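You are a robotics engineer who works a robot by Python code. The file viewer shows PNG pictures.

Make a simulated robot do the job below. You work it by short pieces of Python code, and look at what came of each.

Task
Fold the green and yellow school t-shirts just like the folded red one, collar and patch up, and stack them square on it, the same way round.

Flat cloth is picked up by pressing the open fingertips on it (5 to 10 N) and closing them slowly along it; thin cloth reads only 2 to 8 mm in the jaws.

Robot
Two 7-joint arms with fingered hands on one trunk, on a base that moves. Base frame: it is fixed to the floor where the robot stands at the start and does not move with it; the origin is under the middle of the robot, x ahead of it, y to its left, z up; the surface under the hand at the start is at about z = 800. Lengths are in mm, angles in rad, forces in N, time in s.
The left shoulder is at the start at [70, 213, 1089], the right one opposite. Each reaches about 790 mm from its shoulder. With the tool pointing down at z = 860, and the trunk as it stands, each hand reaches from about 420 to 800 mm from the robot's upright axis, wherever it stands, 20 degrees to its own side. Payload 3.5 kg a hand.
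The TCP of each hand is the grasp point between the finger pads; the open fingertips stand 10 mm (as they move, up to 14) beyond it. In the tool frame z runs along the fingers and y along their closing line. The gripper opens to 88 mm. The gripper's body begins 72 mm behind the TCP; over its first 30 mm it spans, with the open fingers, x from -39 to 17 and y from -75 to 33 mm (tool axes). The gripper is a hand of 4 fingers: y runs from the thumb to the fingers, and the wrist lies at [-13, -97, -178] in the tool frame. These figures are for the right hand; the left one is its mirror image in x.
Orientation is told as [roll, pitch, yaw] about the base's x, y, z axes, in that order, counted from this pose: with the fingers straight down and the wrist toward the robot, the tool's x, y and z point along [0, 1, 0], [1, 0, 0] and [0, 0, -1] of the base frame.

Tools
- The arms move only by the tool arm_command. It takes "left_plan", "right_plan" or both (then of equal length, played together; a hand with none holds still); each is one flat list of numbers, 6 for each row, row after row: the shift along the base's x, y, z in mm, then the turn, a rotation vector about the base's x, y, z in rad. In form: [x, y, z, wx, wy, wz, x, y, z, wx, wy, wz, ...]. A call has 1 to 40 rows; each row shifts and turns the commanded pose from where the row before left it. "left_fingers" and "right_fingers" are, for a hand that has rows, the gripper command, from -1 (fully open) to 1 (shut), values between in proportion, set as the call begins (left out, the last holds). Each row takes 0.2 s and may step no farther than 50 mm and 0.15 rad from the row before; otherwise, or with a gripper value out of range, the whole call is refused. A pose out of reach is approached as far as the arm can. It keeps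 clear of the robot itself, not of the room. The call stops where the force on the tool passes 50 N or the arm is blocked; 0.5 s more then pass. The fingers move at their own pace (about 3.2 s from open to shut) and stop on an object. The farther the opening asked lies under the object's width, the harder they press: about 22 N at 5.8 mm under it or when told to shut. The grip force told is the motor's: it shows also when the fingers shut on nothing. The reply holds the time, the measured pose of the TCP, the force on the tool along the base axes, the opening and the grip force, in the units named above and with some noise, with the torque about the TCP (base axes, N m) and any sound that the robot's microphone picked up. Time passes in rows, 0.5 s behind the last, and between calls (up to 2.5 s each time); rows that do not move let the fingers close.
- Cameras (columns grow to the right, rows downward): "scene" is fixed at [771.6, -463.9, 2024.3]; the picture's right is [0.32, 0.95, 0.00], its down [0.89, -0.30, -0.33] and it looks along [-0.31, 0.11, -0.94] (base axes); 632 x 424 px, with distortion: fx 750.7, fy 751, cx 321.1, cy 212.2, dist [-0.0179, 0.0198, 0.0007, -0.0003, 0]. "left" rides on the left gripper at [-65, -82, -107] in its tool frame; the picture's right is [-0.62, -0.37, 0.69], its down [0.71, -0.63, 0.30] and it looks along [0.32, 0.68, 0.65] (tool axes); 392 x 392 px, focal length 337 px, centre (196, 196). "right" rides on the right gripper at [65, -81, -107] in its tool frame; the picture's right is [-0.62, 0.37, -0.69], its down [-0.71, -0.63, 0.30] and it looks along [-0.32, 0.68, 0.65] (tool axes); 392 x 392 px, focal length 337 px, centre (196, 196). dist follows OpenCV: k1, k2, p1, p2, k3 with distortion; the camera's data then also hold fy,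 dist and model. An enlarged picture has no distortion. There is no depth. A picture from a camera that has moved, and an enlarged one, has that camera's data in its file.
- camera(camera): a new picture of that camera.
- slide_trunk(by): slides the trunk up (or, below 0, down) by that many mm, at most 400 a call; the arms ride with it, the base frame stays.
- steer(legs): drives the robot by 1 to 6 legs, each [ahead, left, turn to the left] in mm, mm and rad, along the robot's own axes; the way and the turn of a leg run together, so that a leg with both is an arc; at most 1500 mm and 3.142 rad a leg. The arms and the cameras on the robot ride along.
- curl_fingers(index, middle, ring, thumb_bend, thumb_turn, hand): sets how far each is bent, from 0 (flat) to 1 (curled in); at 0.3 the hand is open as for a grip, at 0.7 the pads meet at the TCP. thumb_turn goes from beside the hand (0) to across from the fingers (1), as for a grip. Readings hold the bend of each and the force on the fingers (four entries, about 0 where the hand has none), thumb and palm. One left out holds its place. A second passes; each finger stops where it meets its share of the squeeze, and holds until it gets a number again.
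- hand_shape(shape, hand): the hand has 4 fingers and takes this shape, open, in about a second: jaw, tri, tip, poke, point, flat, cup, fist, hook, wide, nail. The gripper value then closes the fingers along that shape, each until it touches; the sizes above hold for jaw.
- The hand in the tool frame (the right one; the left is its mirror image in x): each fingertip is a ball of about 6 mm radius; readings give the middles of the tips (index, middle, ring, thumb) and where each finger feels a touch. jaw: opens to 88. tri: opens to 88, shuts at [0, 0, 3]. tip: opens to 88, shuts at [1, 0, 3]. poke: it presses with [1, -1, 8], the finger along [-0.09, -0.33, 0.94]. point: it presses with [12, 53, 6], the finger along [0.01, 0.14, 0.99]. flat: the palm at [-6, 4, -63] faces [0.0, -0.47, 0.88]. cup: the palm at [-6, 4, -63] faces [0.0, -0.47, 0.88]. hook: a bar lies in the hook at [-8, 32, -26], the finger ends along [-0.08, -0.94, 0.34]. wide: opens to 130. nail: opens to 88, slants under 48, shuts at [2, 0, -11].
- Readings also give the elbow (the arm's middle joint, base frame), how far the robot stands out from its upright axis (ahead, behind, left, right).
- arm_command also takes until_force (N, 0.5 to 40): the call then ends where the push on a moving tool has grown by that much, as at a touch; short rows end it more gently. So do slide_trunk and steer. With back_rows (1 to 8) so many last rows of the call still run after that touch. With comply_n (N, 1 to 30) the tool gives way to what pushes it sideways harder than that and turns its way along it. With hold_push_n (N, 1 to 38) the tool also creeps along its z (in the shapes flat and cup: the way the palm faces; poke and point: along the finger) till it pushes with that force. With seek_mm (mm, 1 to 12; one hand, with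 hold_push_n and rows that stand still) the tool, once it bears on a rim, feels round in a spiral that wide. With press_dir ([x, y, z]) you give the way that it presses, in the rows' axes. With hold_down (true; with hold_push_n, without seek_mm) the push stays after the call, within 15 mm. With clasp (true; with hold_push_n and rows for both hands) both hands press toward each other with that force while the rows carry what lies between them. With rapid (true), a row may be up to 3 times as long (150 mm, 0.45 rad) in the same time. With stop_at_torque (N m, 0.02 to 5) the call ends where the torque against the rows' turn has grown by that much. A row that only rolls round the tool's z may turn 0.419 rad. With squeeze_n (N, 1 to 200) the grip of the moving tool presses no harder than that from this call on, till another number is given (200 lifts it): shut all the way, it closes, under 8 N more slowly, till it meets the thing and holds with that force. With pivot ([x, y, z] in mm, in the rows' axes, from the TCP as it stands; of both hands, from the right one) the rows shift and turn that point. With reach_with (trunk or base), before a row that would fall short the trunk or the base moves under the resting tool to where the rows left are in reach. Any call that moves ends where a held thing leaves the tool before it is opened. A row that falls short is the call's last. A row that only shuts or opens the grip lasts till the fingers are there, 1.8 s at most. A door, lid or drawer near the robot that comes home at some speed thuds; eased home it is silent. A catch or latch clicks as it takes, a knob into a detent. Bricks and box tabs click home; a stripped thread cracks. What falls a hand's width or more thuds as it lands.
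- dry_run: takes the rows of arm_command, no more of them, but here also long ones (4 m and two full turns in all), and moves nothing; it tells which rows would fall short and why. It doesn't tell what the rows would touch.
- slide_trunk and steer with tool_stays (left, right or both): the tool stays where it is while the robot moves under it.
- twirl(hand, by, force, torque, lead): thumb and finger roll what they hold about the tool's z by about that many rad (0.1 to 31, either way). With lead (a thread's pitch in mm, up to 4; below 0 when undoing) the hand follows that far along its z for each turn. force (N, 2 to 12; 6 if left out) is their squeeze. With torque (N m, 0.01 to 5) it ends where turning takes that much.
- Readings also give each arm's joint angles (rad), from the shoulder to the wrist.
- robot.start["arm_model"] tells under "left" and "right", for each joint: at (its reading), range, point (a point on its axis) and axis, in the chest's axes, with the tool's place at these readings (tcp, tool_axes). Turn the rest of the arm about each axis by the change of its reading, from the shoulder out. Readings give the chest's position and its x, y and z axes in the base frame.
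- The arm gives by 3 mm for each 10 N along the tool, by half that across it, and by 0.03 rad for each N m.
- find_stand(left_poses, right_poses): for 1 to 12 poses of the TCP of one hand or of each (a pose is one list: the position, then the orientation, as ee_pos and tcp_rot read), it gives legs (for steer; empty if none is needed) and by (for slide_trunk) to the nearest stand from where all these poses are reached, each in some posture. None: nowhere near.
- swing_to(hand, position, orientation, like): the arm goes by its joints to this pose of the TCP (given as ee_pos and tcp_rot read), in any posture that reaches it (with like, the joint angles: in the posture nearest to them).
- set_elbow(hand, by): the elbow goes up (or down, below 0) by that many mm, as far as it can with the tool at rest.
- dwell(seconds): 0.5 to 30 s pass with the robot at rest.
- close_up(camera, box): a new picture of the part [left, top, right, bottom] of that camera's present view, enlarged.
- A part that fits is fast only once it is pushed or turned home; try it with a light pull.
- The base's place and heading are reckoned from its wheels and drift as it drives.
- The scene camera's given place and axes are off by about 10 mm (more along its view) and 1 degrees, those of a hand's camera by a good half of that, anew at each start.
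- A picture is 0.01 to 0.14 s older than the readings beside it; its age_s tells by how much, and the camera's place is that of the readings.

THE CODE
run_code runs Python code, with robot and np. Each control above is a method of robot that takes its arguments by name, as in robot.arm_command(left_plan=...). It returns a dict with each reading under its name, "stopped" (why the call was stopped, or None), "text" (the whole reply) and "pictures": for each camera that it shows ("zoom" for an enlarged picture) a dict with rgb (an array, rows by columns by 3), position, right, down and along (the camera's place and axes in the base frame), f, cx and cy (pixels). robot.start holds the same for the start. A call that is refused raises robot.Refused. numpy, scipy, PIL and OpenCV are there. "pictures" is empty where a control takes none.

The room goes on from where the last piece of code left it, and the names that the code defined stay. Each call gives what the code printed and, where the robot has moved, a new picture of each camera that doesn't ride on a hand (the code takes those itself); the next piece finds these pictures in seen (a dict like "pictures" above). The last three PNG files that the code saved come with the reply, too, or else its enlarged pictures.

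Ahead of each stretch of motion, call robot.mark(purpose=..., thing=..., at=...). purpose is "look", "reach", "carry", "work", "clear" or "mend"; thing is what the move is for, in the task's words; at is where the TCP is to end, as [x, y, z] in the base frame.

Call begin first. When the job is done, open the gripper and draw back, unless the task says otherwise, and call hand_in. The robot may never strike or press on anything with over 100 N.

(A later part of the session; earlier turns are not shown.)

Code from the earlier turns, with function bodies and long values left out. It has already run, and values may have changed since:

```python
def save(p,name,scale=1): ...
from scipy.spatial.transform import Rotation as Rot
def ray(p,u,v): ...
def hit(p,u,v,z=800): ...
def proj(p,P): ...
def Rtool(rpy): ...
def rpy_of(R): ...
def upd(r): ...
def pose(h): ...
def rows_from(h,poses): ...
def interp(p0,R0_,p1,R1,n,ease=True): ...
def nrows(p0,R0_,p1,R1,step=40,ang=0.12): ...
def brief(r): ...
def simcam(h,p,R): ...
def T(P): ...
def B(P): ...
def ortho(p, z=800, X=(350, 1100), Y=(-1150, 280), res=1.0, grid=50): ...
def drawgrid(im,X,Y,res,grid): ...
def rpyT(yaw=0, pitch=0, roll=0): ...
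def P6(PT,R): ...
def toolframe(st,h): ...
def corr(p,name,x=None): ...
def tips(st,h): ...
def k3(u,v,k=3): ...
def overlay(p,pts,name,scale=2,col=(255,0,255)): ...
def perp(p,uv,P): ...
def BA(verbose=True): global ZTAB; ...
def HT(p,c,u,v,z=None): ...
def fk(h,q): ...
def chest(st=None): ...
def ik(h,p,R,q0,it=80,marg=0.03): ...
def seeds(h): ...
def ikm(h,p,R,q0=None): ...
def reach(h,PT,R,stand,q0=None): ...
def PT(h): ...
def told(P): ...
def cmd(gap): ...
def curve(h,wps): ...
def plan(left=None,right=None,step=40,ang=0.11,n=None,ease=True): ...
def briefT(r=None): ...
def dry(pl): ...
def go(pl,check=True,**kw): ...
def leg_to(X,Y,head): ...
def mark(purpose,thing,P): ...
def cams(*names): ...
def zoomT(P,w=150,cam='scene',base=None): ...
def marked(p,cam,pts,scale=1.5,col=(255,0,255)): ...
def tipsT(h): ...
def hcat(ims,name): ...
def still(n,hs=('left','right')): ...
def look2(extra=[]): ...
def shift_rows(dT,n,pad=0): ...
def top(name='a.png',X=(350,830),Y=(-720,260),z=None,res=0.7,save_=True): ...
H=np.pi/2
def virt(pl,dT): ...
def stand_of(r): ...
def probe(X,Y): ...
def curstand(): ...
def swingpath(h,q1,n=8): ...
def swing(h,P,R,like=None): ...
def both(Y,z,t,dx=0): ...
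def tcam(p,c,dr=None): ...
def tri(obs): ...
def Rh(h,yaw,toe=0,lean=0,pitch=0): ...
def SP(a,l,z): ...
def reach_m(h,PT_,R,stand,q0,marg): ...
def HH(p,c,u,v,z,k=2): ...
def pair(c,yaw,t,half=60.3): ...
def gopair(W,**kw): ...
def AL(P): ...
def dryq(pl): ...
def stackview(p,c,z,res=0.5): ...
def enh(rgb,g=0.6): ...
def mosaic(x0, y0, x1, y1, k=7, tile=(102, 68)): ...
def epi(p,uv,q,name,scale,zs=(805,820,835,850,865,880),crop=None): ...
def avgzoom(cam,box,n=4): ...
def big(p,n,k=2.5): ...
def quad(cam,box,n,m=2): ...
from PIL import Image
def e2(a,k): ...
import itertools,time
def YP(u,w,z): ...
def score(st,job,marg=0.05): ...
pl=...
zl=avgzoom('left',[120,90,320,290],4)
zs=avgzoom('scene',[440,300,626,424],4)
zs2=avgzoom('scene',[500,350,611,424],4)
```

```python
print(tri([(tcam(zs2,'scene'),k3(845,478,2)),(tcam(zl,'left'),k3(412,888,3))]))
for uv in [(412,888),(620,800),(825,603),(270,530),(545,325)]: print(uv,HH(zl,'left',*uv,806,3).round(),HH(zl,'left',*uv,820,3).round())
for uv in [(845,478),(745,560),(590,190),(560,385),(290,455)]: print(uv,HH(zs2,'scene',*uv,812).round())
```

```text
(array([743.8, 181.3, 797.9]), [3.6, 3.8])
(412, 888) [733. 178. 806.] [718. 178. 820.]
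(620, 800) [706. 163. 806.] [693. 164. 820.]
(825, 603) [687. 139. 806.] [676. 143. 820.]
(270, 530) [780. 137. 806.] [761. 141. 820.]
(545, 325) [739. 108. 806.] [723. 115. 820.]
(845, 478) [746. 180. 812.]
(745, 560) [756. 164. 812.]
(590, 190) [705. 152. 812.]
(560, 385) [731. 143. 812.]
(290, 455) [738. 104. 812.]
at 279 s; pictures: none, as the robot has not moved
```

```python
mark('reach','yellow t-shirt',(727,154,818))
r=go(plan(left=[((712,162,862),rpyT(-0.78)),((726,155,845),rpyT(-0.8)),((727,154,818),rpyT(-0.8))],step=22),left_fingers=cmd(40))
r=go(still(8,('left',)),check=False,left_fingers=1)
mark('work','yellow t-shirt',(718,135,920))
r=go(plan(left=[((724,152,860),None),((720,133,920),rpyT(-0.7))],step=25))
Lc,Rc=look2()
S=top()
```

```text
t 281.1 stopped None base [261. -15.] 0.062 chest z 1171.1
  left [727.7 153.7 818.3] rpy [-0.    0.01 -0.79] F [-0.2  0.2  0. ] gap 39.6 g 0.1 ff [0.1, 0.0, 0.0, 0.0, 0.0, 0.0] q [ 1.61  0.84  1.03  1.89  0.42  0.2  -1.52]
  right [906.7   8.6 824. ] rpy [-0.    0.15  0.1 ] F [0.  0.3 0.5] gap 0.0 g 22.0 ff [0.1, 0.0, 0.0, 0.0, 0.0, 0.0] q [ 1.69 -0.24  0.44  0.82  0.5  -0.28 -0.14]
t 285.8 stopped None base [261. -15.] 0.062 chest z 1171.1
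  left [726.9 153.4 818. ] rpy [-0.   0.  -0.8] F [0.3 0.3 1. ] gap 0.0 g 21.7 ff [0.1, 0.0, 0.0, 0.0, 0.0, 0.1] q [ 1.61  0.84  1.03  1.89  0.42  0.2  -1.53]
  right [906.6   8.6 824.1] rpy [-0.    0.15  0.1 ] F [-0.4  0.5  0.6] gap 0.0 g 22.1 ff [0.1, 0.0, 0.1, 0.1, 0.0, 0.0] q [ 1.69 -0.24  0.44  0.82  0.5  -0.29 -0.14]
t 287.3 stopped None base [261. -15.] 0.062 chest z 1169.2
  left [719.4 133.8 920.3] rpy [ 0.   0.  -0.7] F [ 0.4 -0.5 -0.8] gap 0.0 g 21.8 ff [0.0, 0.1, 0.0, 0.0, 0.1, 0.0] q [ 1.86  0.86  1.13  2.1   0.7   0.22 -1.17]
  right [906.5   8.6 824.1] rpy [-0.    0.15  0.1 ] F [-0.7  0.3  0.5] gap 0.0 g 21.2 ff [0.0, 0.1, 0.1, 0.1, 0.0, 0.0] q [ 1.69 -0.24  0.44  0.82  0.5  -0.29 -0.14]
at 288 s; pictures: scene, b.png, a.png
```

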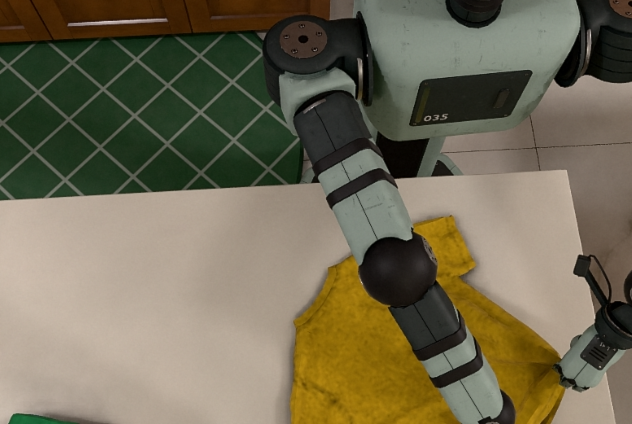

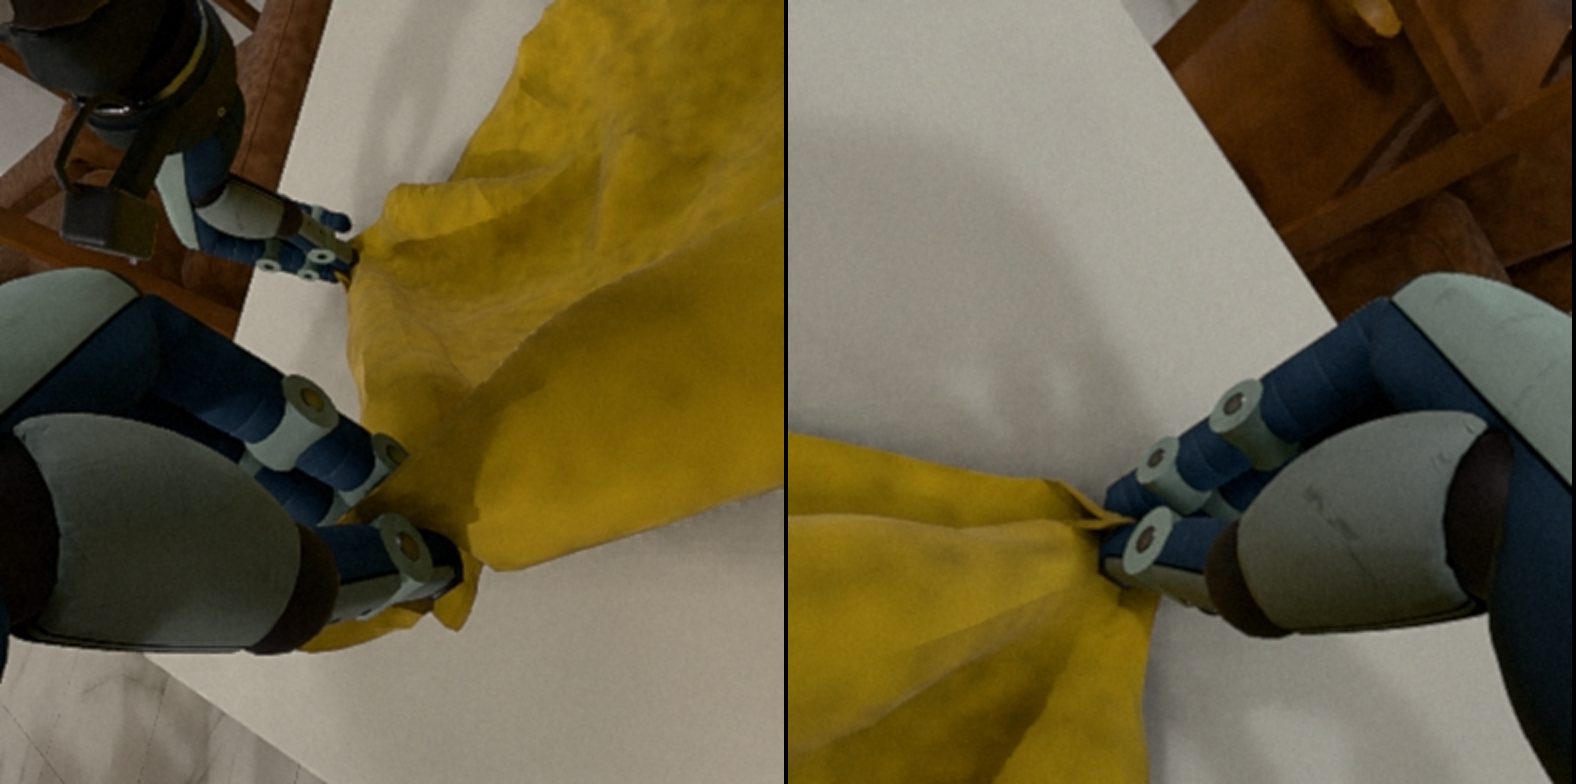

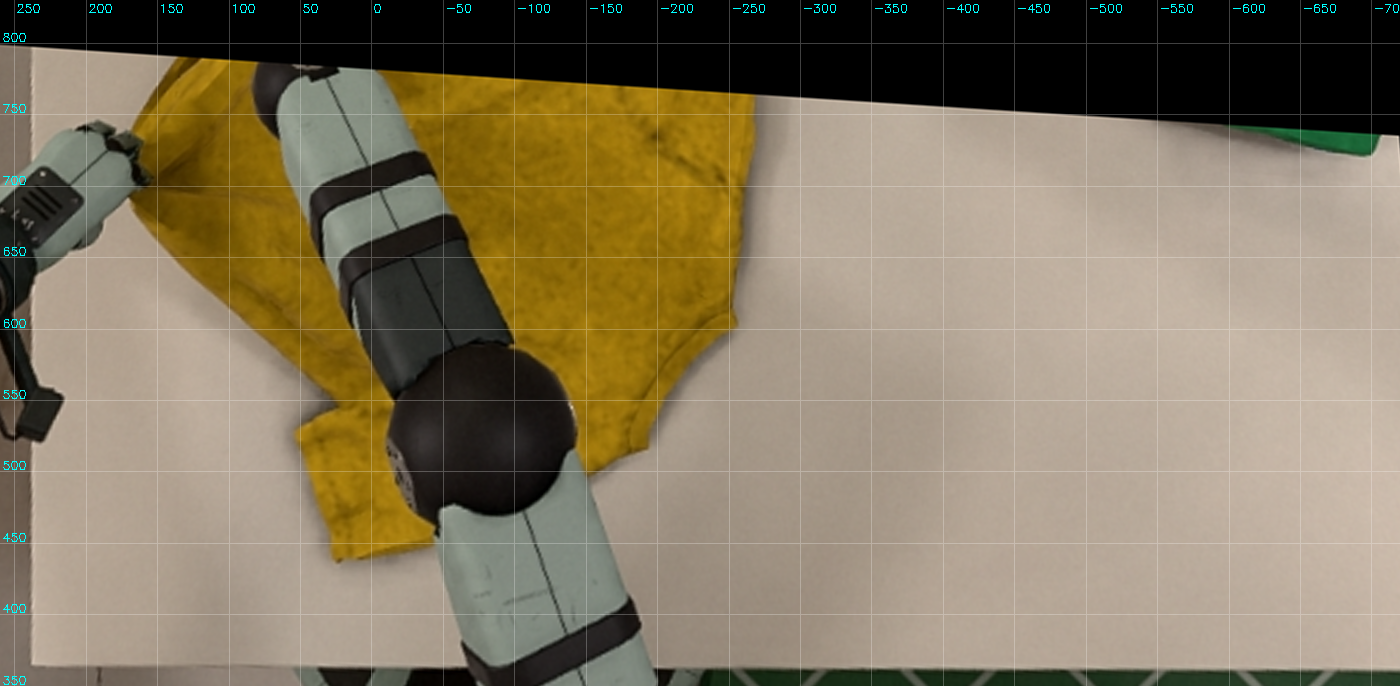

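```python
zl=avgzoom('left',[130,180,330,380],4)
zs=avgzoom('scene',[460,310,626,424],4)
Image.fromarray(e2(zs['rgb'],2)).save('a.png'); Image.fromarray(e2(zl['rgb'],3)).save('b.png')
```

```text
at 288 s; pictures: a.png, b.png
```

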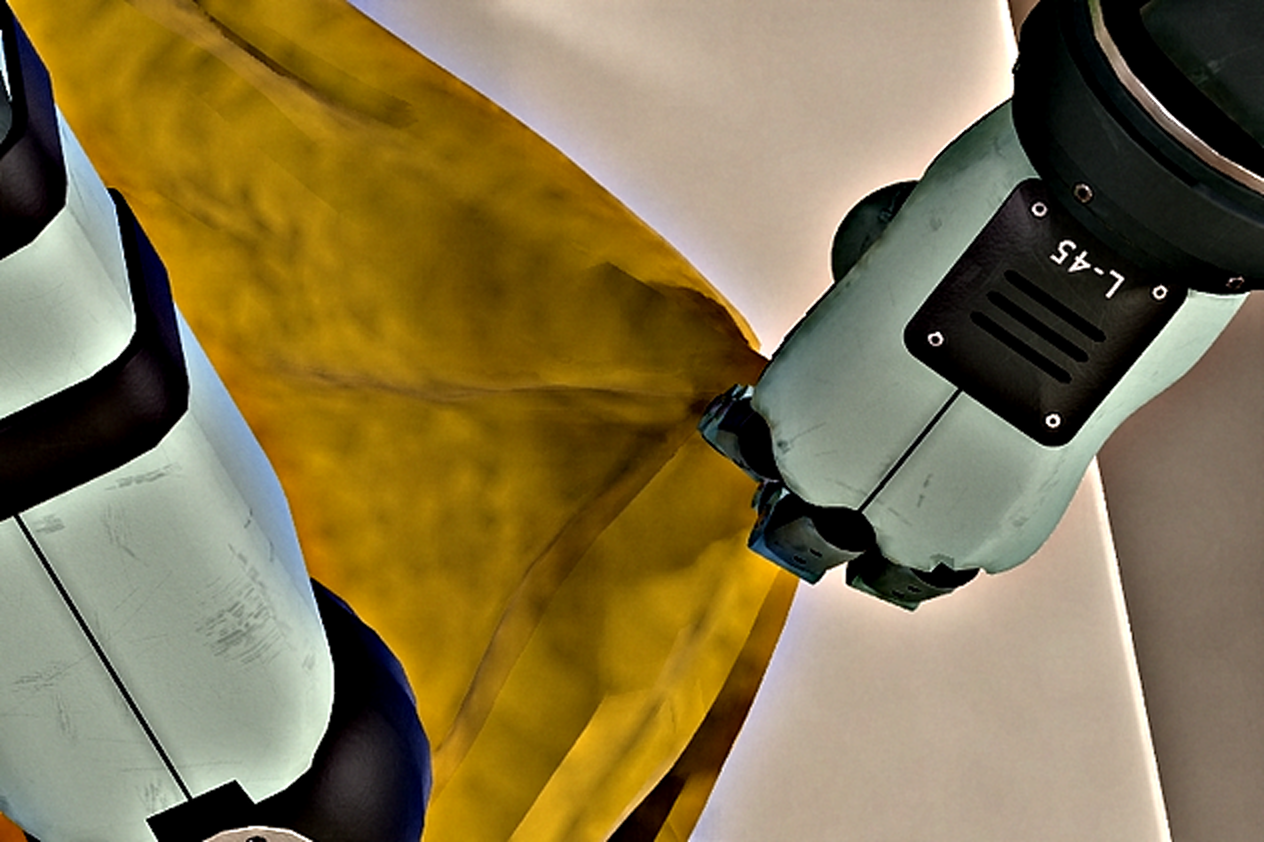

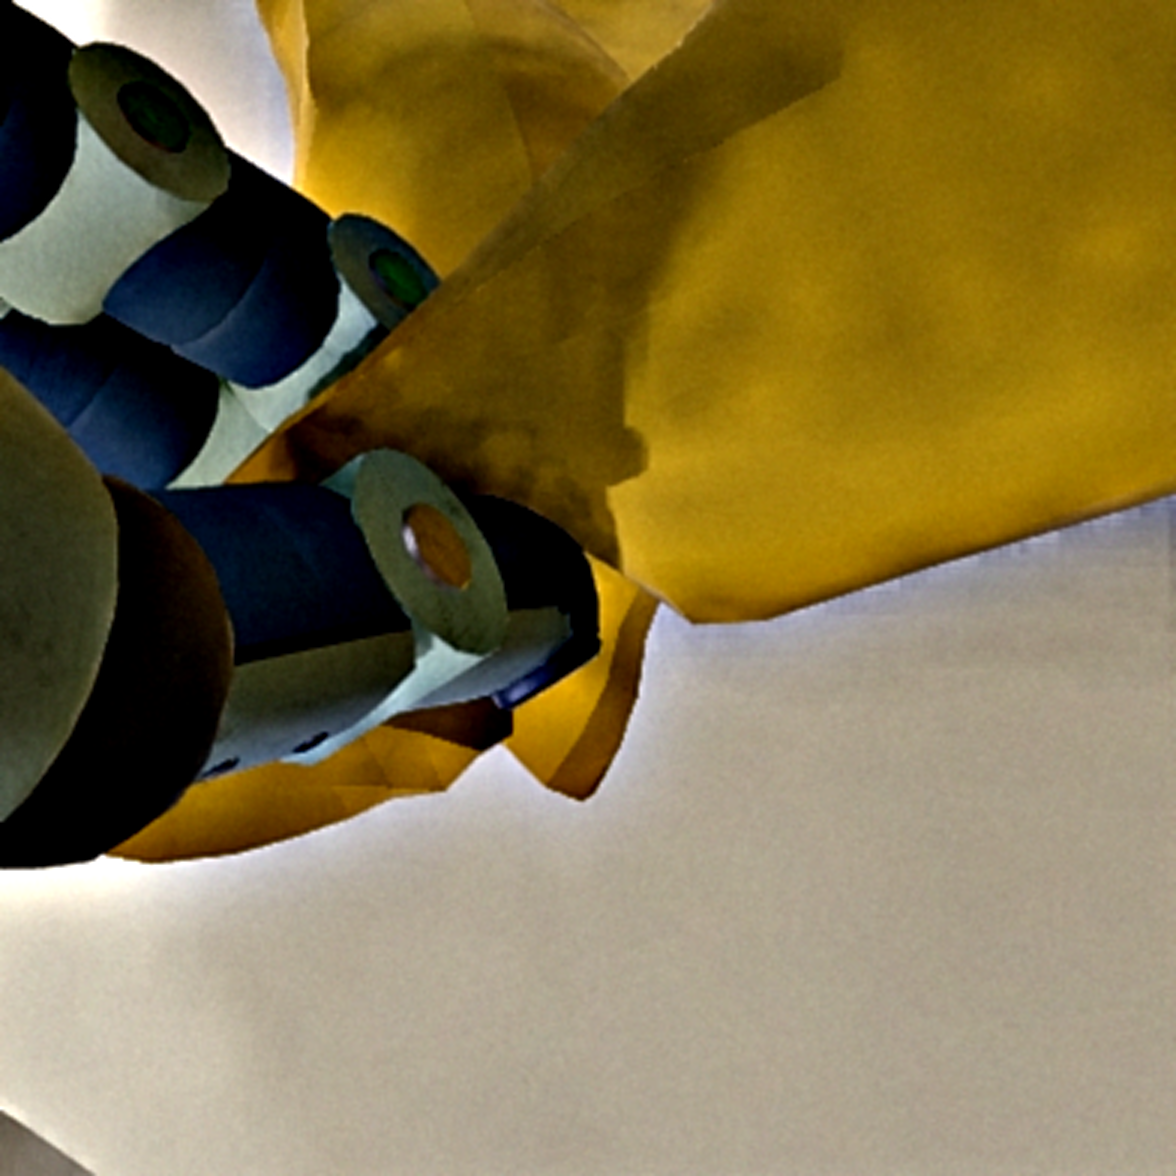

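```python
for uv in [(585,800),(660,603),(695,622),(447,790),(130,860)]:
    print(uv,[tuple(HH(zl,'left',*uv,z,3).round()) for z in (915,905,895,880,860,840)])
print(tipsT('left').round())
```

```text
(585, 800) [(np.float64(702.0), np.float64(150.0), np.float64(915.0)), (np.float64(710.0), np.float64(152.0), np.float64(905.0)), (np.float64(718.0), np.float64(153.0), np.float64(895.0)), (np.float64(730.0), np.float64(156.0), np.float64(880.0)), (np.float64(746.0), np.float64(159.0), np.float64(860.0)), (np.float64(762.0), np.float64(162.0), np.float64(840.0))]
(660, 603) [(np.float64(700.0), np.float64(137.0), np.float64(915.0)), (np.float64(707.0), np.float64(137.0), np.float64(905.0)), (np.float64(715.0), np.float64(137.0), np.float64(895.0)), (np.float64(726.0), np.float64(138.0), np.float64(880.0)), (np.float64(742.0), np.float64(138.0), np.float64(860.0)), (np.float64(757.0), np.float64(139.0), np.float64(840.0))]
(695, 622) [(np.float64(697.0), np.float64(137.0), np.float64(915.0)), (np.float64(704.0), np.float64(138.0), np.float64(905.0)), (np.float64(711.0), np.float64(138.0), np.float64(895.0)), (np.float64(722.0), np.float64(139.0), np.float64(880.0)), (np.float64(737.0), np.float64(139.0), np.float64(860.0)), (np.float64(752.0), np.float64(140.0), np.float64(840.0))]
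(447, 790) [(np.float64(714.0), np.float64(153.0), np.float64(915.0)), (np.float64(723.0), np.float64(155.0), np.float64(905.0)), (np.float64(732.0), np.float64(157.0), np.float64(895.0)), (np.float64(746.0), np.float64(159.0), np.float64(880.0)), (np.float64(764.0), np.float64(163.0), np.float64(860.0)), (np.float64(782.0), np.float64(166.0), np.float64(840.0))]
(130, 860) [(np.float64(746.0), np.float64(167.0), np.float64(915.0)), (np.float64(758.0), np.float64(170.0), np.float64(905.0)), (np.float64(770.0), np.float64(174.0), np.float64(895.0)), (np.float64(788.0), np.float64(178.0), np.float64(880.0)), (np.float64(812.0), np.float64(184.0), np.float64(860.0)), (np.float64(836.0), np.float64(191.0), np.float64(840.0))]
[[719. 127. 916.]
 [726. 140. 916.]
 [733. 152. 921.]
 [715. 139. 916.]]
at 288 s; pictures: none, as the robot has not moved
```

```python
mark('work','yellow t-shirt',(755,124,828))
pl=plan(left=[((714,150,888),rpyT(-0.7,0.25)),((720,150,862),rpyT(-0.7,0.42)),((738,137,840),rpyT(-0.7,0.45)),((755,124,828),rpyT(-0.7,0.45))],step=16)
r=go(pl)
Lc,Rc=look2()
S=top()
```

```text
t 290.0 stopped None base [261. -15.] 0.062 chest z 1169.3
  left [755.3 123.1 827.7] rpy [ 0.    0.45 -0.7 ] F [-0.4  0.3  0.3] gap 0.0 g 22.3 ff [0.0, 0.1, 0.1, 0.1, 0.0, 0.0] q [ 1.73  0.34  1.01  1.48  0.9  -0.11 -1.16]
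  right [906.5   8.4 824. ] rpy [-0.    0.15  0.1 ] F [-0.1  0.2  0.4] gap 0.0 g 22.5 ff [0.0, 0.0, 0.0, 0.1, 0.0, 0.0] q [ 1.69 -0.24  0.44  0.83  0.5  -0.28 -0.14]
at 290 s; pictures: scene, b.png, a.png
```

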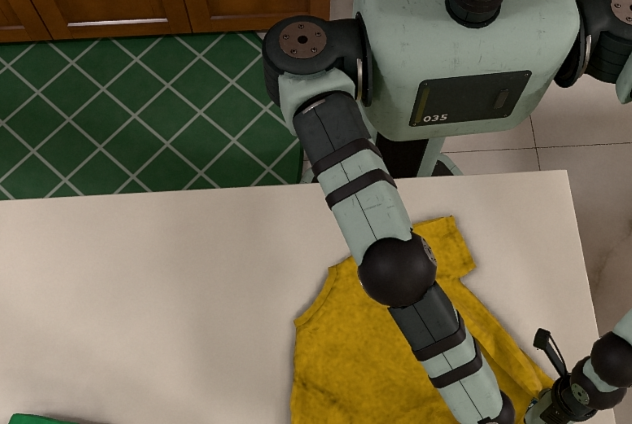

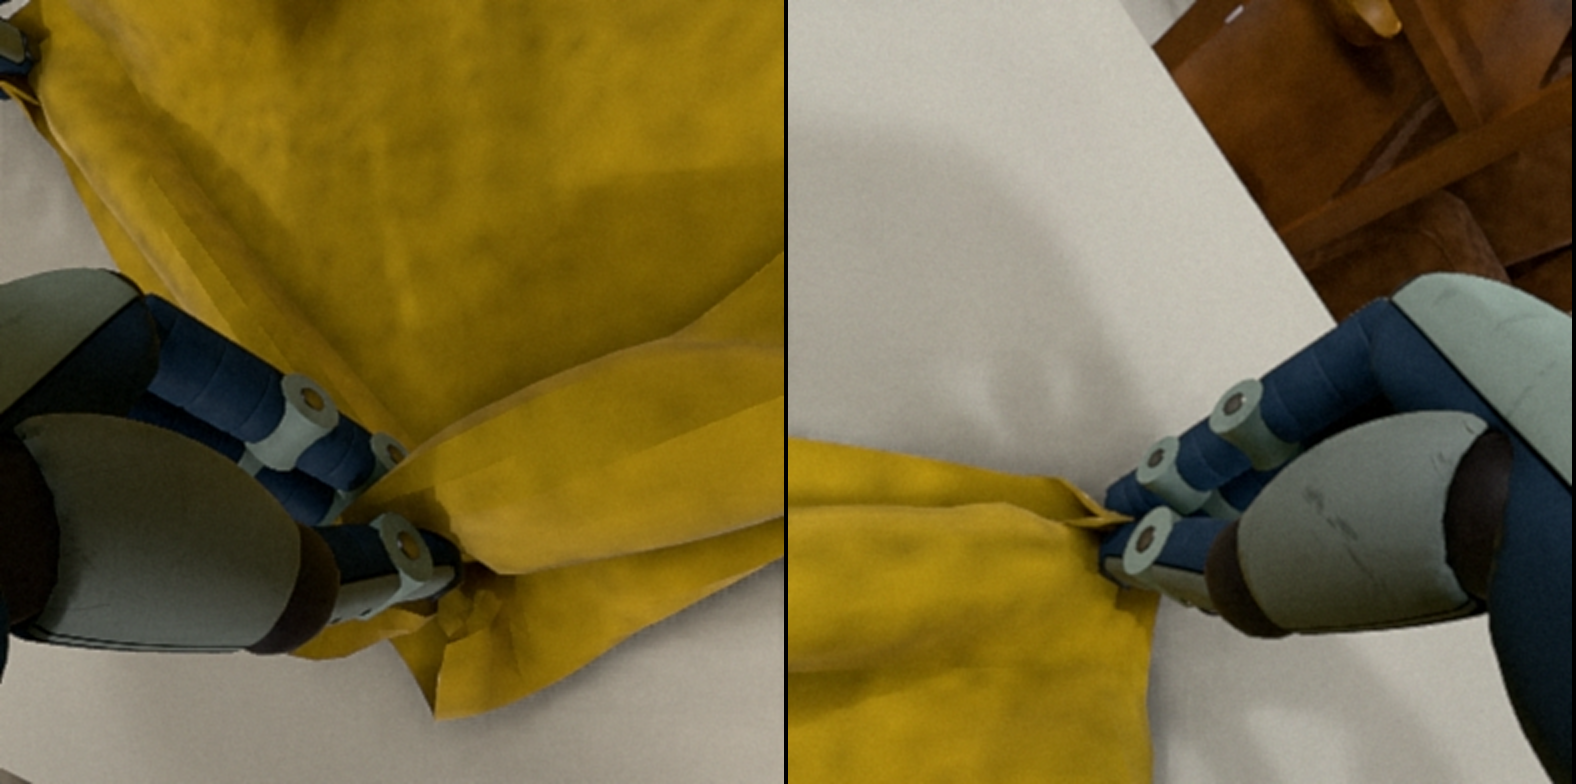

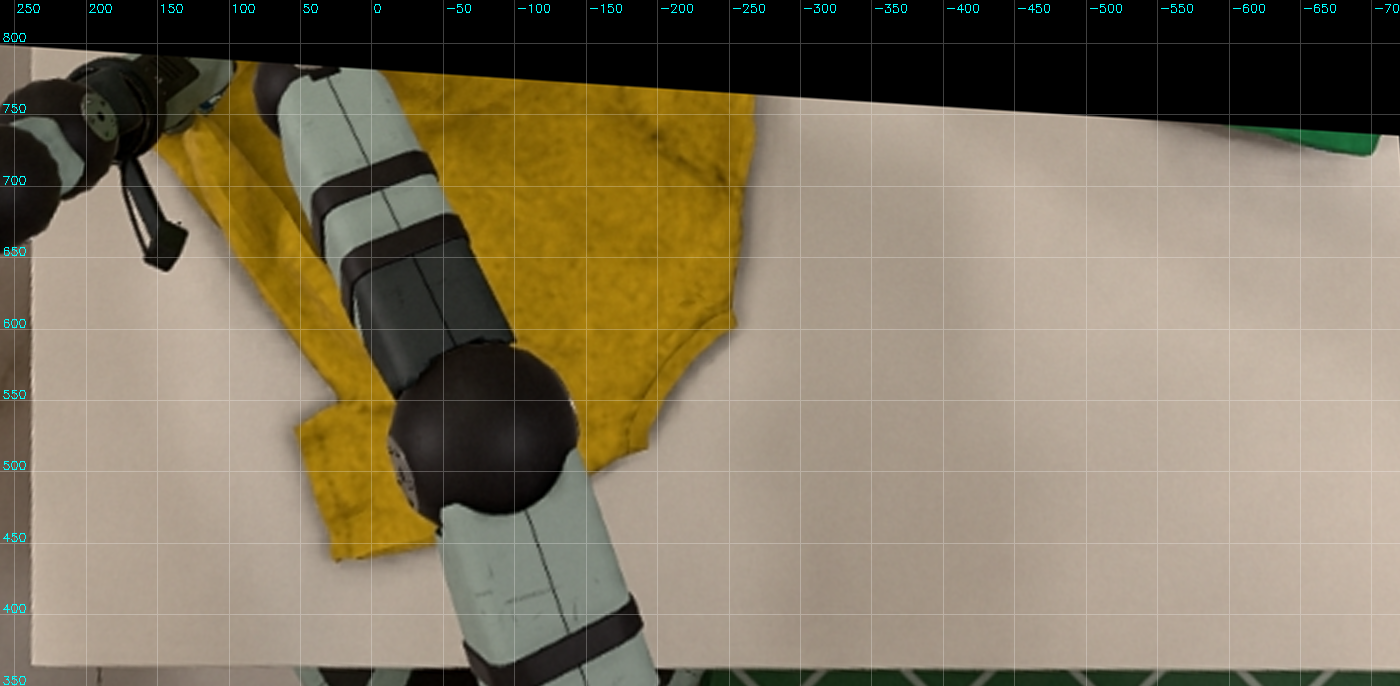

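```python
c=HH(Lc,'left',437,718,806);print(c.round(),HH(Lc,'left',620,640,806).round(),HH(Lc,'left',388,640,806).round())
mark('reach','yellow t-shirt',(738,160,872))
r=go({'left_plan':shift_rows((22,-19,0),5,1)},check=False,left_fingers=cmd(34))
r=go(plan(left=[((782,100,868),rpyT(-0.7,0.35)),((738,160,872),rpyT(-0.75,0))],step=28))
Lc,Rc=look2()
S=top()
```

```text
[752. 173. 806.] [712. 143. 806.] [767. 157. 806.]
t 292.2 stopped None base [261. -15.] 0.062 chest z 1169.4
  left [777.5 104.8 828. ] rpy [ 0.    0.45 -0.7 ] F [-0.4 -0.1  0. ] gap 32.2 g 0.1 ff [0.1, 0.0, 0.0, 0.0, 0.0, 0.0] q [ 1.71  0.24  1.01  1.33  0.89 -0.18 -1.18]
  right [906.7   8.2 824. ] rpy [-0.    0.15  0.1 ] F [-0.1  0.3  0.7] gap 0.0 g 21.9 ff [0.0, 0.1, 0.0, 0.1, 0.1, 0.0] q [ 1.69 -0.24  0.44  0.83  0.5  -0.28 -0.14]
t 294.0 stopped None base [261. -15.] 0.062 chest z 1169.0
  left [738.5 159.9 871.5] rpy [-0.   -0.   -0.75] F [ 0.1 -0.1 -0.2] gap 32.2 g 0.0 ff [0.0, 0.0, 0.1, 0.0, 0.0, 0.0] q [ 1.77  0.88  1.04  1.96  0.53  0.16 -1.4 ]
  right [907.1   7.7 823.4] rpy [-0.    0.15  0.1 ] F [0.1 0.3 0.4] gap 0.0 g 21.8 ff [0.1, 0.0, 0.0, 0.0, 0.0, 0.0] q [ 1.69 -0.24  0.44  0.82  0.5  -0.29 -0.14]
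at 294 s; pictures: scene, b.png, a.png
```

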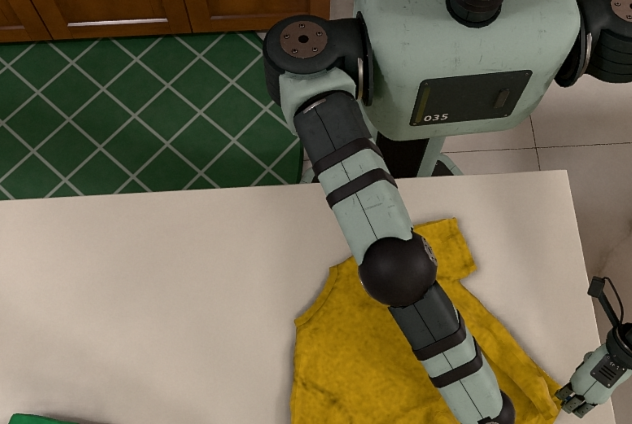

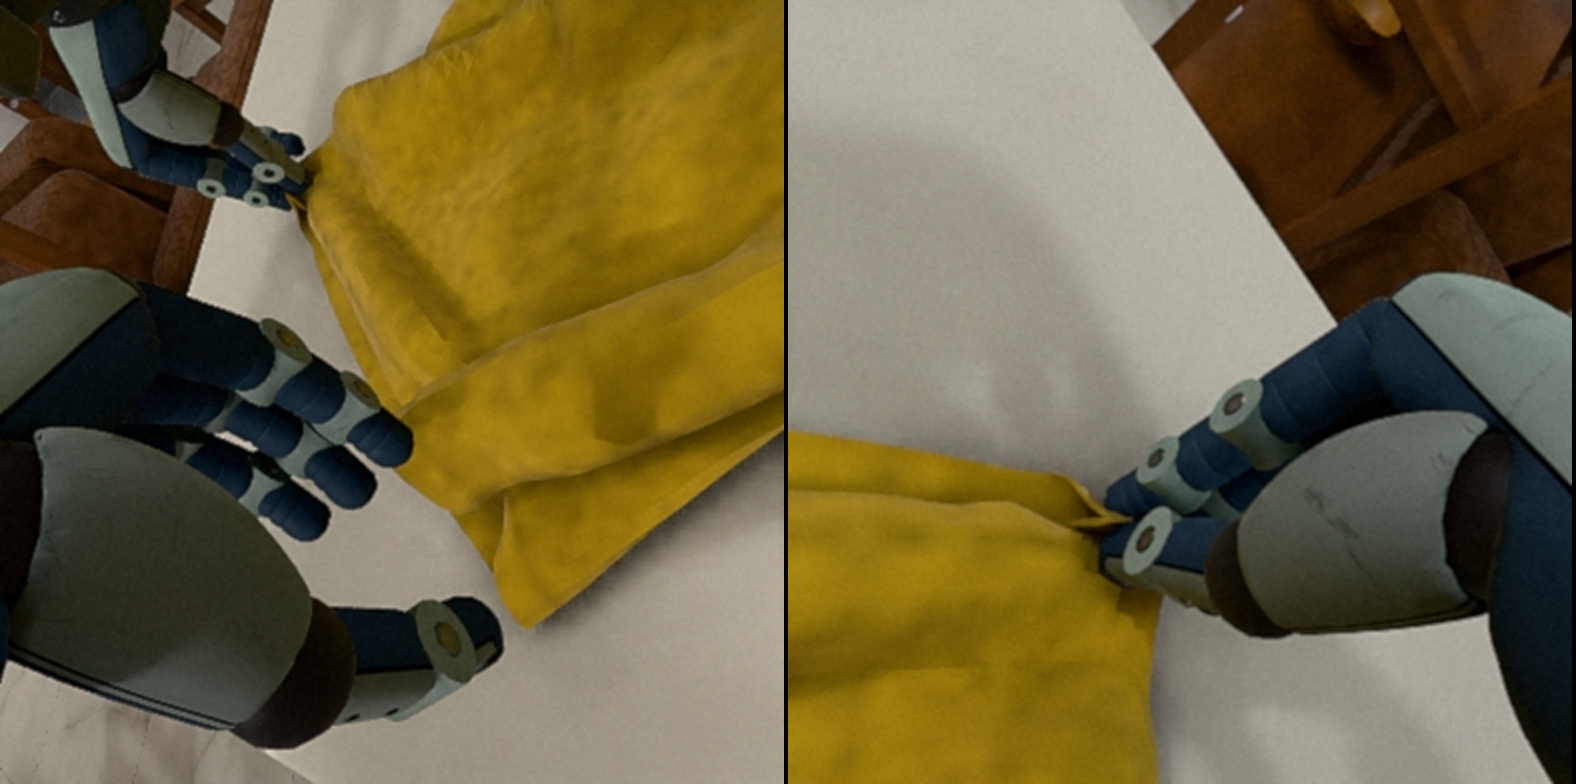

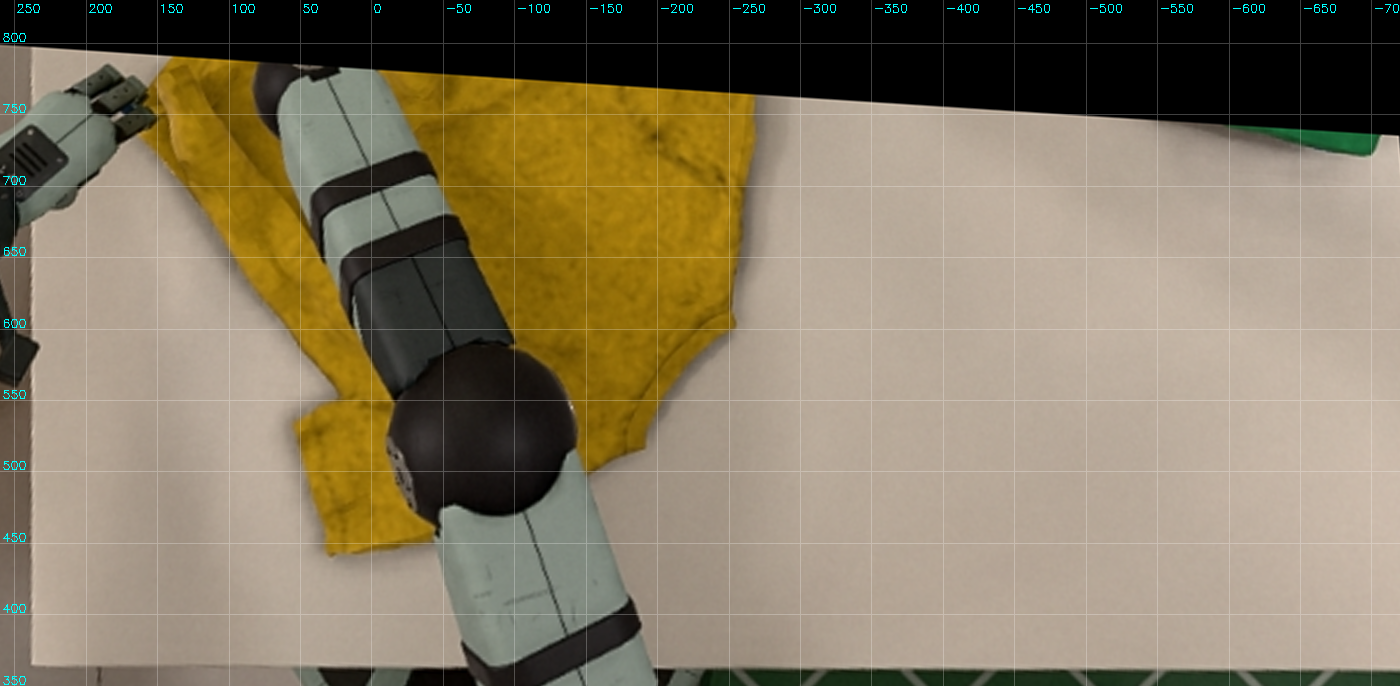

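```python
for uv in [(527,628),(640,540),(780,428),(492,567),(455,515),(505,490),(640,455),(340,95),(428,50),(300,205)]: print(uv,HH(Lc,'left',*uv,806).round(),HH(Lc,'left',*uv,815).round())
def orth(p,c,X,Y,z=806,res=0.7,name=None):
    im=ortho(tcam(p,c),z=z,X=X,Y=Y,res=res)
    if name: Image.fromarray(im).save(name)
    return im
im=orth(Lc,'left',(600,1050),(-350,260),res=0.55,name='b.png')
```

```text
(527, 628) [747. 178. 806.] [741. 177. 815.]
(640, 540) [717. 149. 806.] [713. 150. 815.]
(780, 428) [687. 119. 806.] [684. 121. 815.]
(492, 567) [762. 163. 806.] [755. 163. 815.]
(455, 515) [780. 149. 806.] [772. 150. 815.]
(505, 490) [762. 140. 806.] [755. 141. 815.]
(640, 455) [720. 127. 806.] [716. 129. 815.]
(340, 95) [914. -65. 806.] [900. -53. 815.]
(428, 50) [849. -63. 806.] [837. -51. 815.]
(300, 205) [925.  -1. 806.] [910.   8. 815.]
at 294 s; pictures: b.png
```

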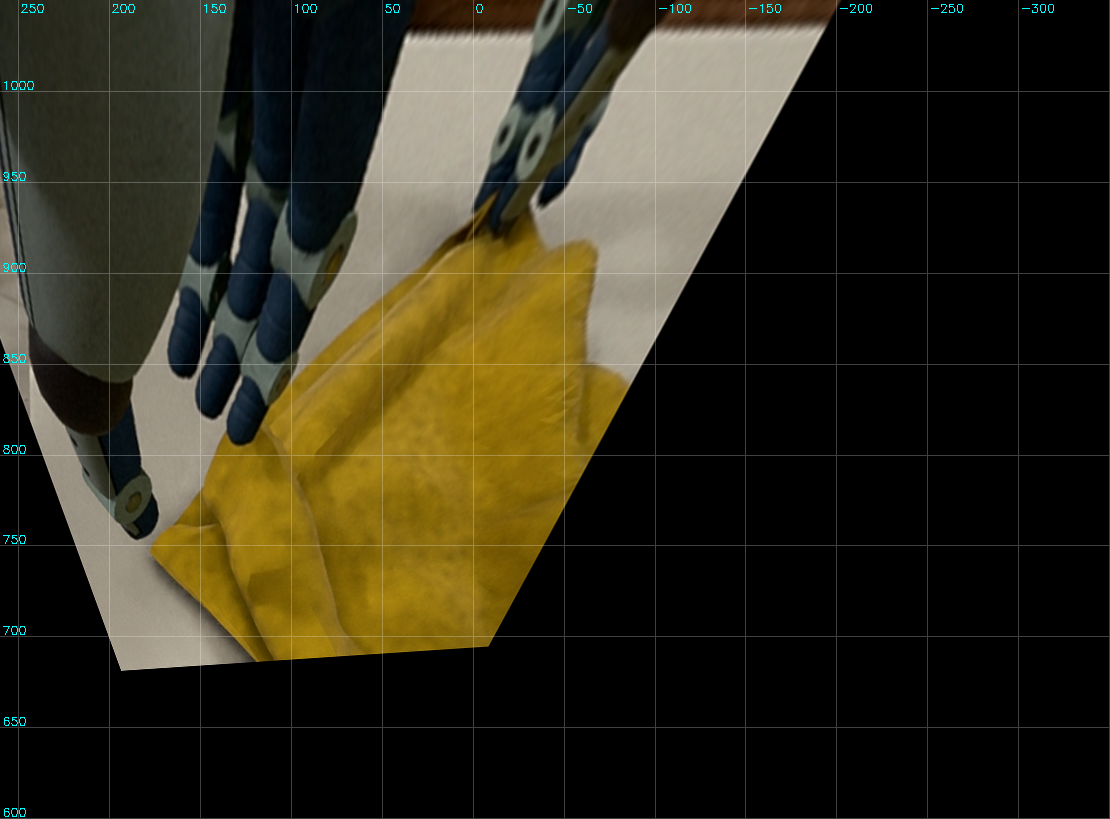

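```python
mark('reach','yellow t-shirt',(742,162,813))
r=go(plan(left=[((741,163,840),rpyT(-0.8)),((741,162,818),rpyT(-0.8))],step=20),left_fingers=cmd(22))
r=go(still(6,('left',)),check=False,hold_push_n=7)
r=go({'left_plan':shift_rows((4,-4,0),3,4)},check=False,hold_push_n=7,left_fingers=1)
mark('work','yellow t-shirt',(707,201,838))
r=go(plan(left=[((740,164,832),None),((707,201,840),rpyT(-0.7))],right=[((915,10,836),None),((944,12,842),rpyT(0.0,0.0))],step=18))
Lc,Rc=look2()
S=top()
```

```text
t 295.6 stopped None base [261. -15.] 0.062 chest z 1172.7
  left [740.4 162.9 818.2] rpy [ 0.    0.01 -0.8 ] F [-0.2  0.1 -0.3] gap 21.6 g 0.1 ff [0.0, 0.0, 0.0, 0.0, 0.0, 0.0] q [ 1.61  0.84  1.03  1.83  0.42  0.15 -1.55]
  right [906.6   8.7 824.2] rpy [-0.    0.15  0.1 ] F [-0.   0.4  0.4] gap 0.0 g 22.0 ff [0.0, 0.0, 0.0, 0.0, 0.0, 0.0] q [ 1.68 -0.24  0.44  0.82  0.5  -0.28 -0.14]
t 297.3 stopped None base [261. -15.] 0.062 chest z 1172.6
  left [741.2 161.5 811.2] rpy [ 0.  -0.  -0.8] F [-0.8  1.   7.4] gap 23.0 g 0.1 ff [0.1, 0.1, 0.0, 0.0, 0.0, 0.0] q [ 1.58  0.83  1.02  1.82  0.39  0.15 -1.57]
  right [906.    8.8 824.3] rpy [-0.    0.15  0.1 ] F [0.2 0.2 0.5] gap 0.0 g 21.7 ff [0.0, 0.1, 0.0, 0.0, 0.0, 0.1] q [ 1.68 -0.24  0.44  0.81  0.5  -0.29 -0.15]
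t 299.2 stopped None base [261. -15.] 0.062 chest z 1172.6
  left [746.  157.1 811.7] rpy [ 0.  -0.  -0.8] F [0.3 0.5 8.4] gap 0.0 g 21.8 ff [0.0, 0.0, 0.0, 0.0, 0.0, 0.0] q [ 1.59  0.81  1.03  1.8   0.39  0.15 -1.56]
  right [906.1   8.7 824.6] rpy [-0.    0.15  0.1 ] F [-0.3  0.3  0.3] gap 0.0 g 22.2 ff [0.0, 0.0, 0.0, 0.0, 0.1, 0.0] q [ 1.68 -0.24  0.44  0.81  0.5  -0.29 -0.14]
t 301.3 stopped None base [261. -15.] 0.062 chest z 1168.4
  left [708.  200.  837.8] rpy [ 0.   0.  -0.7] F [ 6.2 -5.4 -0.2] gap 0.0 g 21.6 ff [0.0, 0.0, 0.0, 0.0, 0.0, 0.1] q [ 1.69  1.03  1.    2.02  0.47  0.22 -1.52]
  right [942.2  16.  840.3] rpy [0.   0.01 0.01] F [-6.6  5.1  0.2] gap 0.0 g 21.9 ff [0.0, 0.0, 0.0, 0.0, 0.0, 0.1] q [ 1.64 -0.3   0.4   0.66  0.55 -0.24 -0.08]
at 301 s; pictures: scene, b.png, a.png
```

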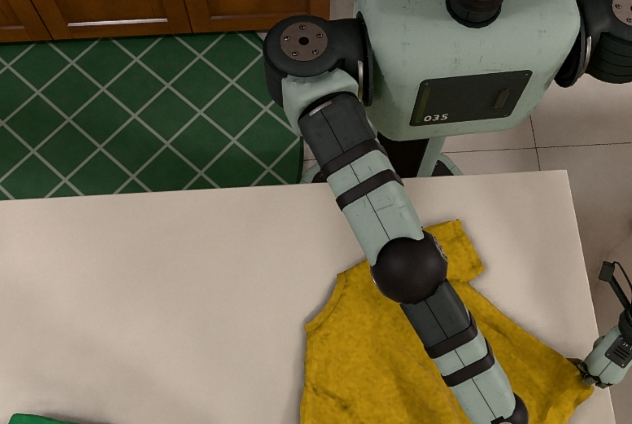

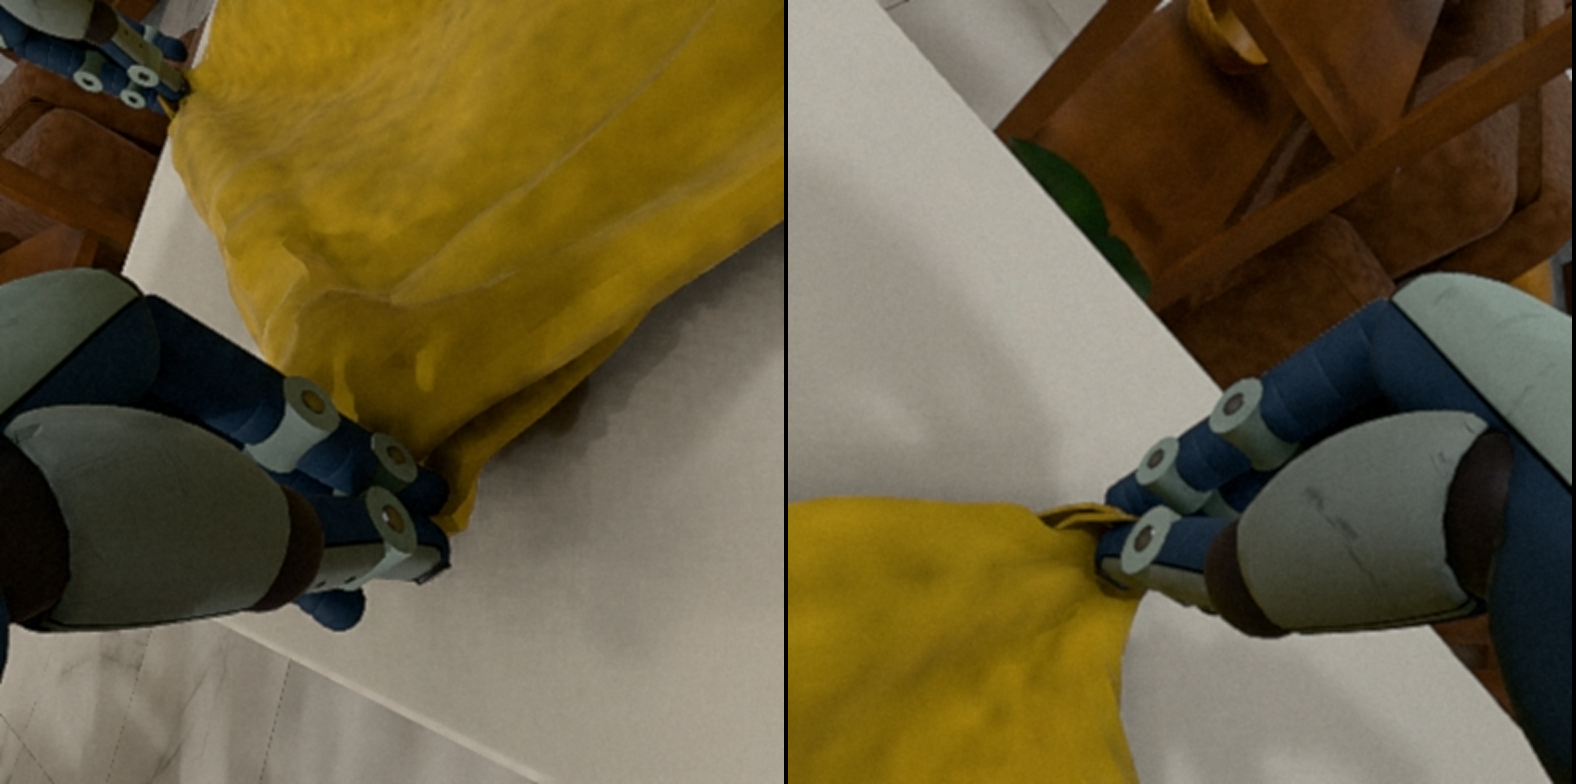

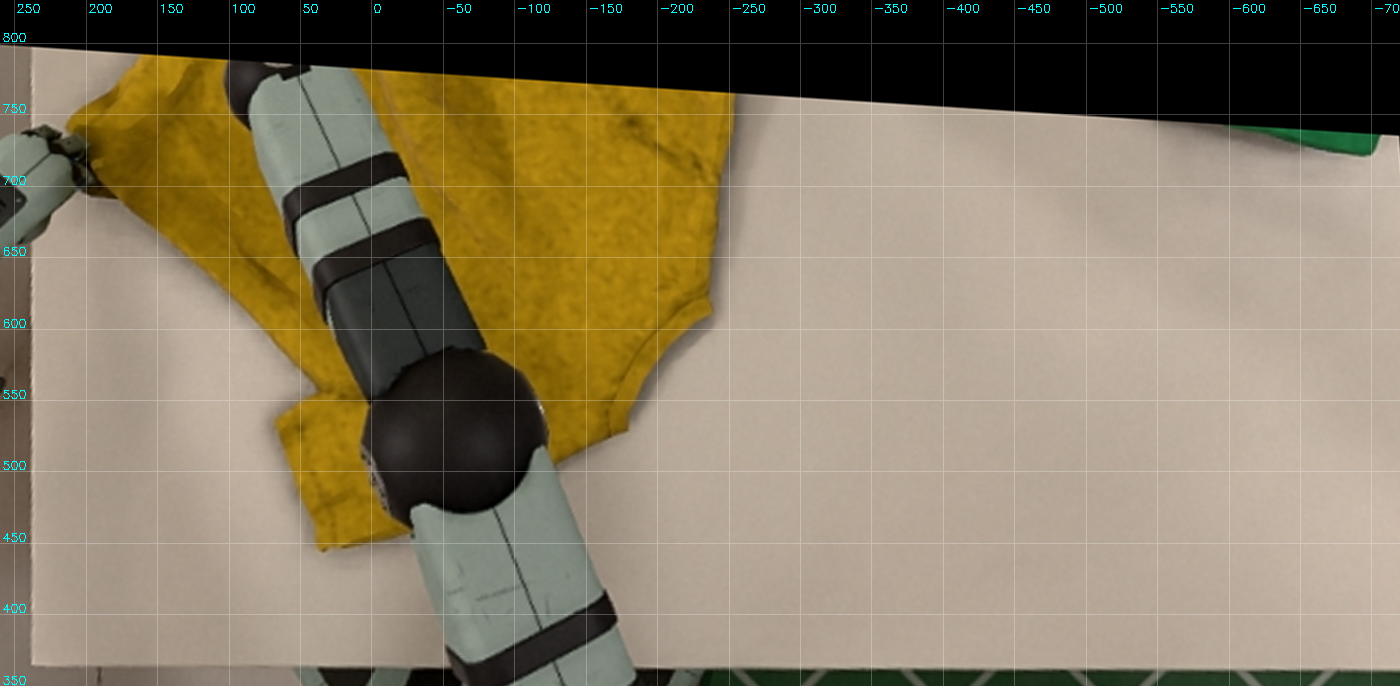

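```python
mark('work','yellow t-shirt',(934,19,817))
r=go(plan(left=[((711,197,820),None)],right=[((934,20,817),rpyT(0,0.05))],step=14))
mark('clear','yellow t-shirt',(900,-20,900))
r=go({'right_plan':shift_rows((11,-4,0),4,1)},check=False,right_fingers=cmd(34))
r=go(plan(right=[((944,12,850),rpyT(0,0)),((880,-20,915),rpyT(0.2,0))],step=35))
Lc,Rc=look2()
S=top()
YA=np.radians(51);uA=np.array([np.cos(YA),np.sin(YA),0]);wA=np.array([np.sin(YA),-np.cos(YA),0]);N0=np.array([569,-209,0.]);WY=YA-H
def tiltw(a): return Rot.from_rotvec(B(uA)*a).as_matrix()   # a>0: fingers point toward -w
res=[]
for X,Y,hd in itertools.product((60,100,140,180),(-100,-40,20,80,140),(0.1,-0.1,-0.3,-0.5)):
    st=(X,Y,hd,1170)
    if max(score(st,{'left':[(YP(405,-148,820),rpyT(-0.7)),(YP(405,-20,835),tiltw(0.5)@rpyT(-0.7))]}))>1: continue
    for yw in (WY,0.0,0.5):
        s=score(st,{'right':[(YP(120,-235,813),rpyT(yw)),(YP(120,70,835),tiltw(0.4)@rpyT(yw))]})
        if max(s)<2: res.append((st,round(float(yw),2),s))
for x in res: print(x)
```

```text
t 302.5 stopped None base [261. -15.] 0.062 chest z 1168.4
  left [709.5 198.7 819.3] rpy [-0.   0.  -0.7] F [ 4.6 -3.7 -0.1] gap 0.0 g 22.3 ff [0.0, 0.0, 0.0, 0.0, 0.1, 0.0] q [ 1.65  1.    0.98  1.98  0.42  0.23 -1.54]
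  right [936.   19.2 817.3] rpy [ 0.    0.04 -0.01] F [-4.3  3.7  0.5] gap 0.0 g 22.1 ff [0.0, 0.1, 0.0, 0.1, 0.0, 0.0] q [ 1.55 -0.33  0.36  0.55  0.55 -0.3  -0.08]
t 304.0 stopped None base [261. -15.] 0.062 chest z 1168.4
  left [708.3 199.7 817.7] rpy [-0.    0.01 -0.7 ] F [-0.3  0.1 -0.1] gap 0.0 g 22.1 ff [0.1, 0.0, 0.0, 0.0, 0.1, 0.0] q [ 1.65  1.    0.98  1.98  0.42  0.22 -1.54]
  right [948.8  12.8 817.1] rpy [-0.    0.04 -0.01] F [-0.2  0.   0.3] gap 34.0 g 0.0 ff [0.0, 0.1, 0.0, 0.0, 0.1, 0.0] q [ 1.45 -0.36  0.25  0.34  0.51 -0.43 -0.07]
t 306.0 stopped None base [261. -15.] 0.062 chest z 1168.3
  left [708.7 199.7 817.5] rpy [-0.    0.01 -0.7 ] F [-0.8  0.2 -0.2] gap 0.0 g 21.9 ff [0.0, 0.1, 0.1, 0.0, 0.0, 0.1] q [ 1.64  1.    0.98  1.97  0.42  0.22 -1.54]
  right [878.1 -20.  915.9] rpy [0.  0.  0.2] F [-0.   0.1  0.3] gap 34.0 g 0.1 ff [0.1, 0.0, 0.0, 0.0, 0.0, 0.1] q [ 2.06  0.01  0.6   1.44  0.5   0.04 -0.2 ]
((140, -100, -0.3, 1170), 0.0, [0.0, 0.0])
((140, -100, -0.3, 1170), 0.5, [0.0, 0.0])
((140, -40, -0.3, 1170), 0.5, [0.0, 0.0])
((140, 20, -0.3, 1170), 0.5, [0.0, 0.0])
((140, 80, -0.3, 1170), 0.0, [0.0, 0.0])
((140, 80, -0.3, 1170), 0.5, [0.0, 0.0])
((140, 80, -0.5, 1170), 0.0, [0.0, 0.0])
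((180, -100, -0.1, 1170), 0.5, [1.0, 0.0])
((180, -100, -0.3, 1170), 0.0, [0.0, 0.0])
((180, -100, -0.3, 1170), 0.5, [0.0, 0.0])
((180, -100, -0.5, 1170), 0.5, [0.0, 0.0])
((180, -40, -0.1, 1170), 0.5, [0.0, 0.0])
((180, -40, -0.3, 1170), 0.5, [0.0, 0.0])
((180, -40, -0.5, 1170), 0.5, [0.0, 0.0])
((180, 20, -0.1, 1170), 0.5, [0.0, 0.0])
((180, 20, -0.3, 1170), 0.5, [0.0, 0.0])
((180, 20, -0.5, 1170), 0.5, [0.0, 0.0])
((180, 80, -0.1, 1170), 0.5, [0.0, 0.0])
((180, 80, -0.3, 1170), 0.5, [0.0, 0.0])
((180, 80, -0.5, 1170), 0.0, [1.0, 0.0])
((180, 80, -0.5, 1170), 0.5, [0.0, 0.0])
((180, 140, -0.3, 1170), 0.0, [0.0, 0.0])
((180, 140, -0.3, 1170), 0.5, [0.0, 0.0])
((180, 140, -0.5, 1170), 0.0, [0.0, 0.0])
((180, 140, -0.5, 1170), 0.5, [0.0, 0.0])
at 308 s; pictures: scene, b.png, a.png
```

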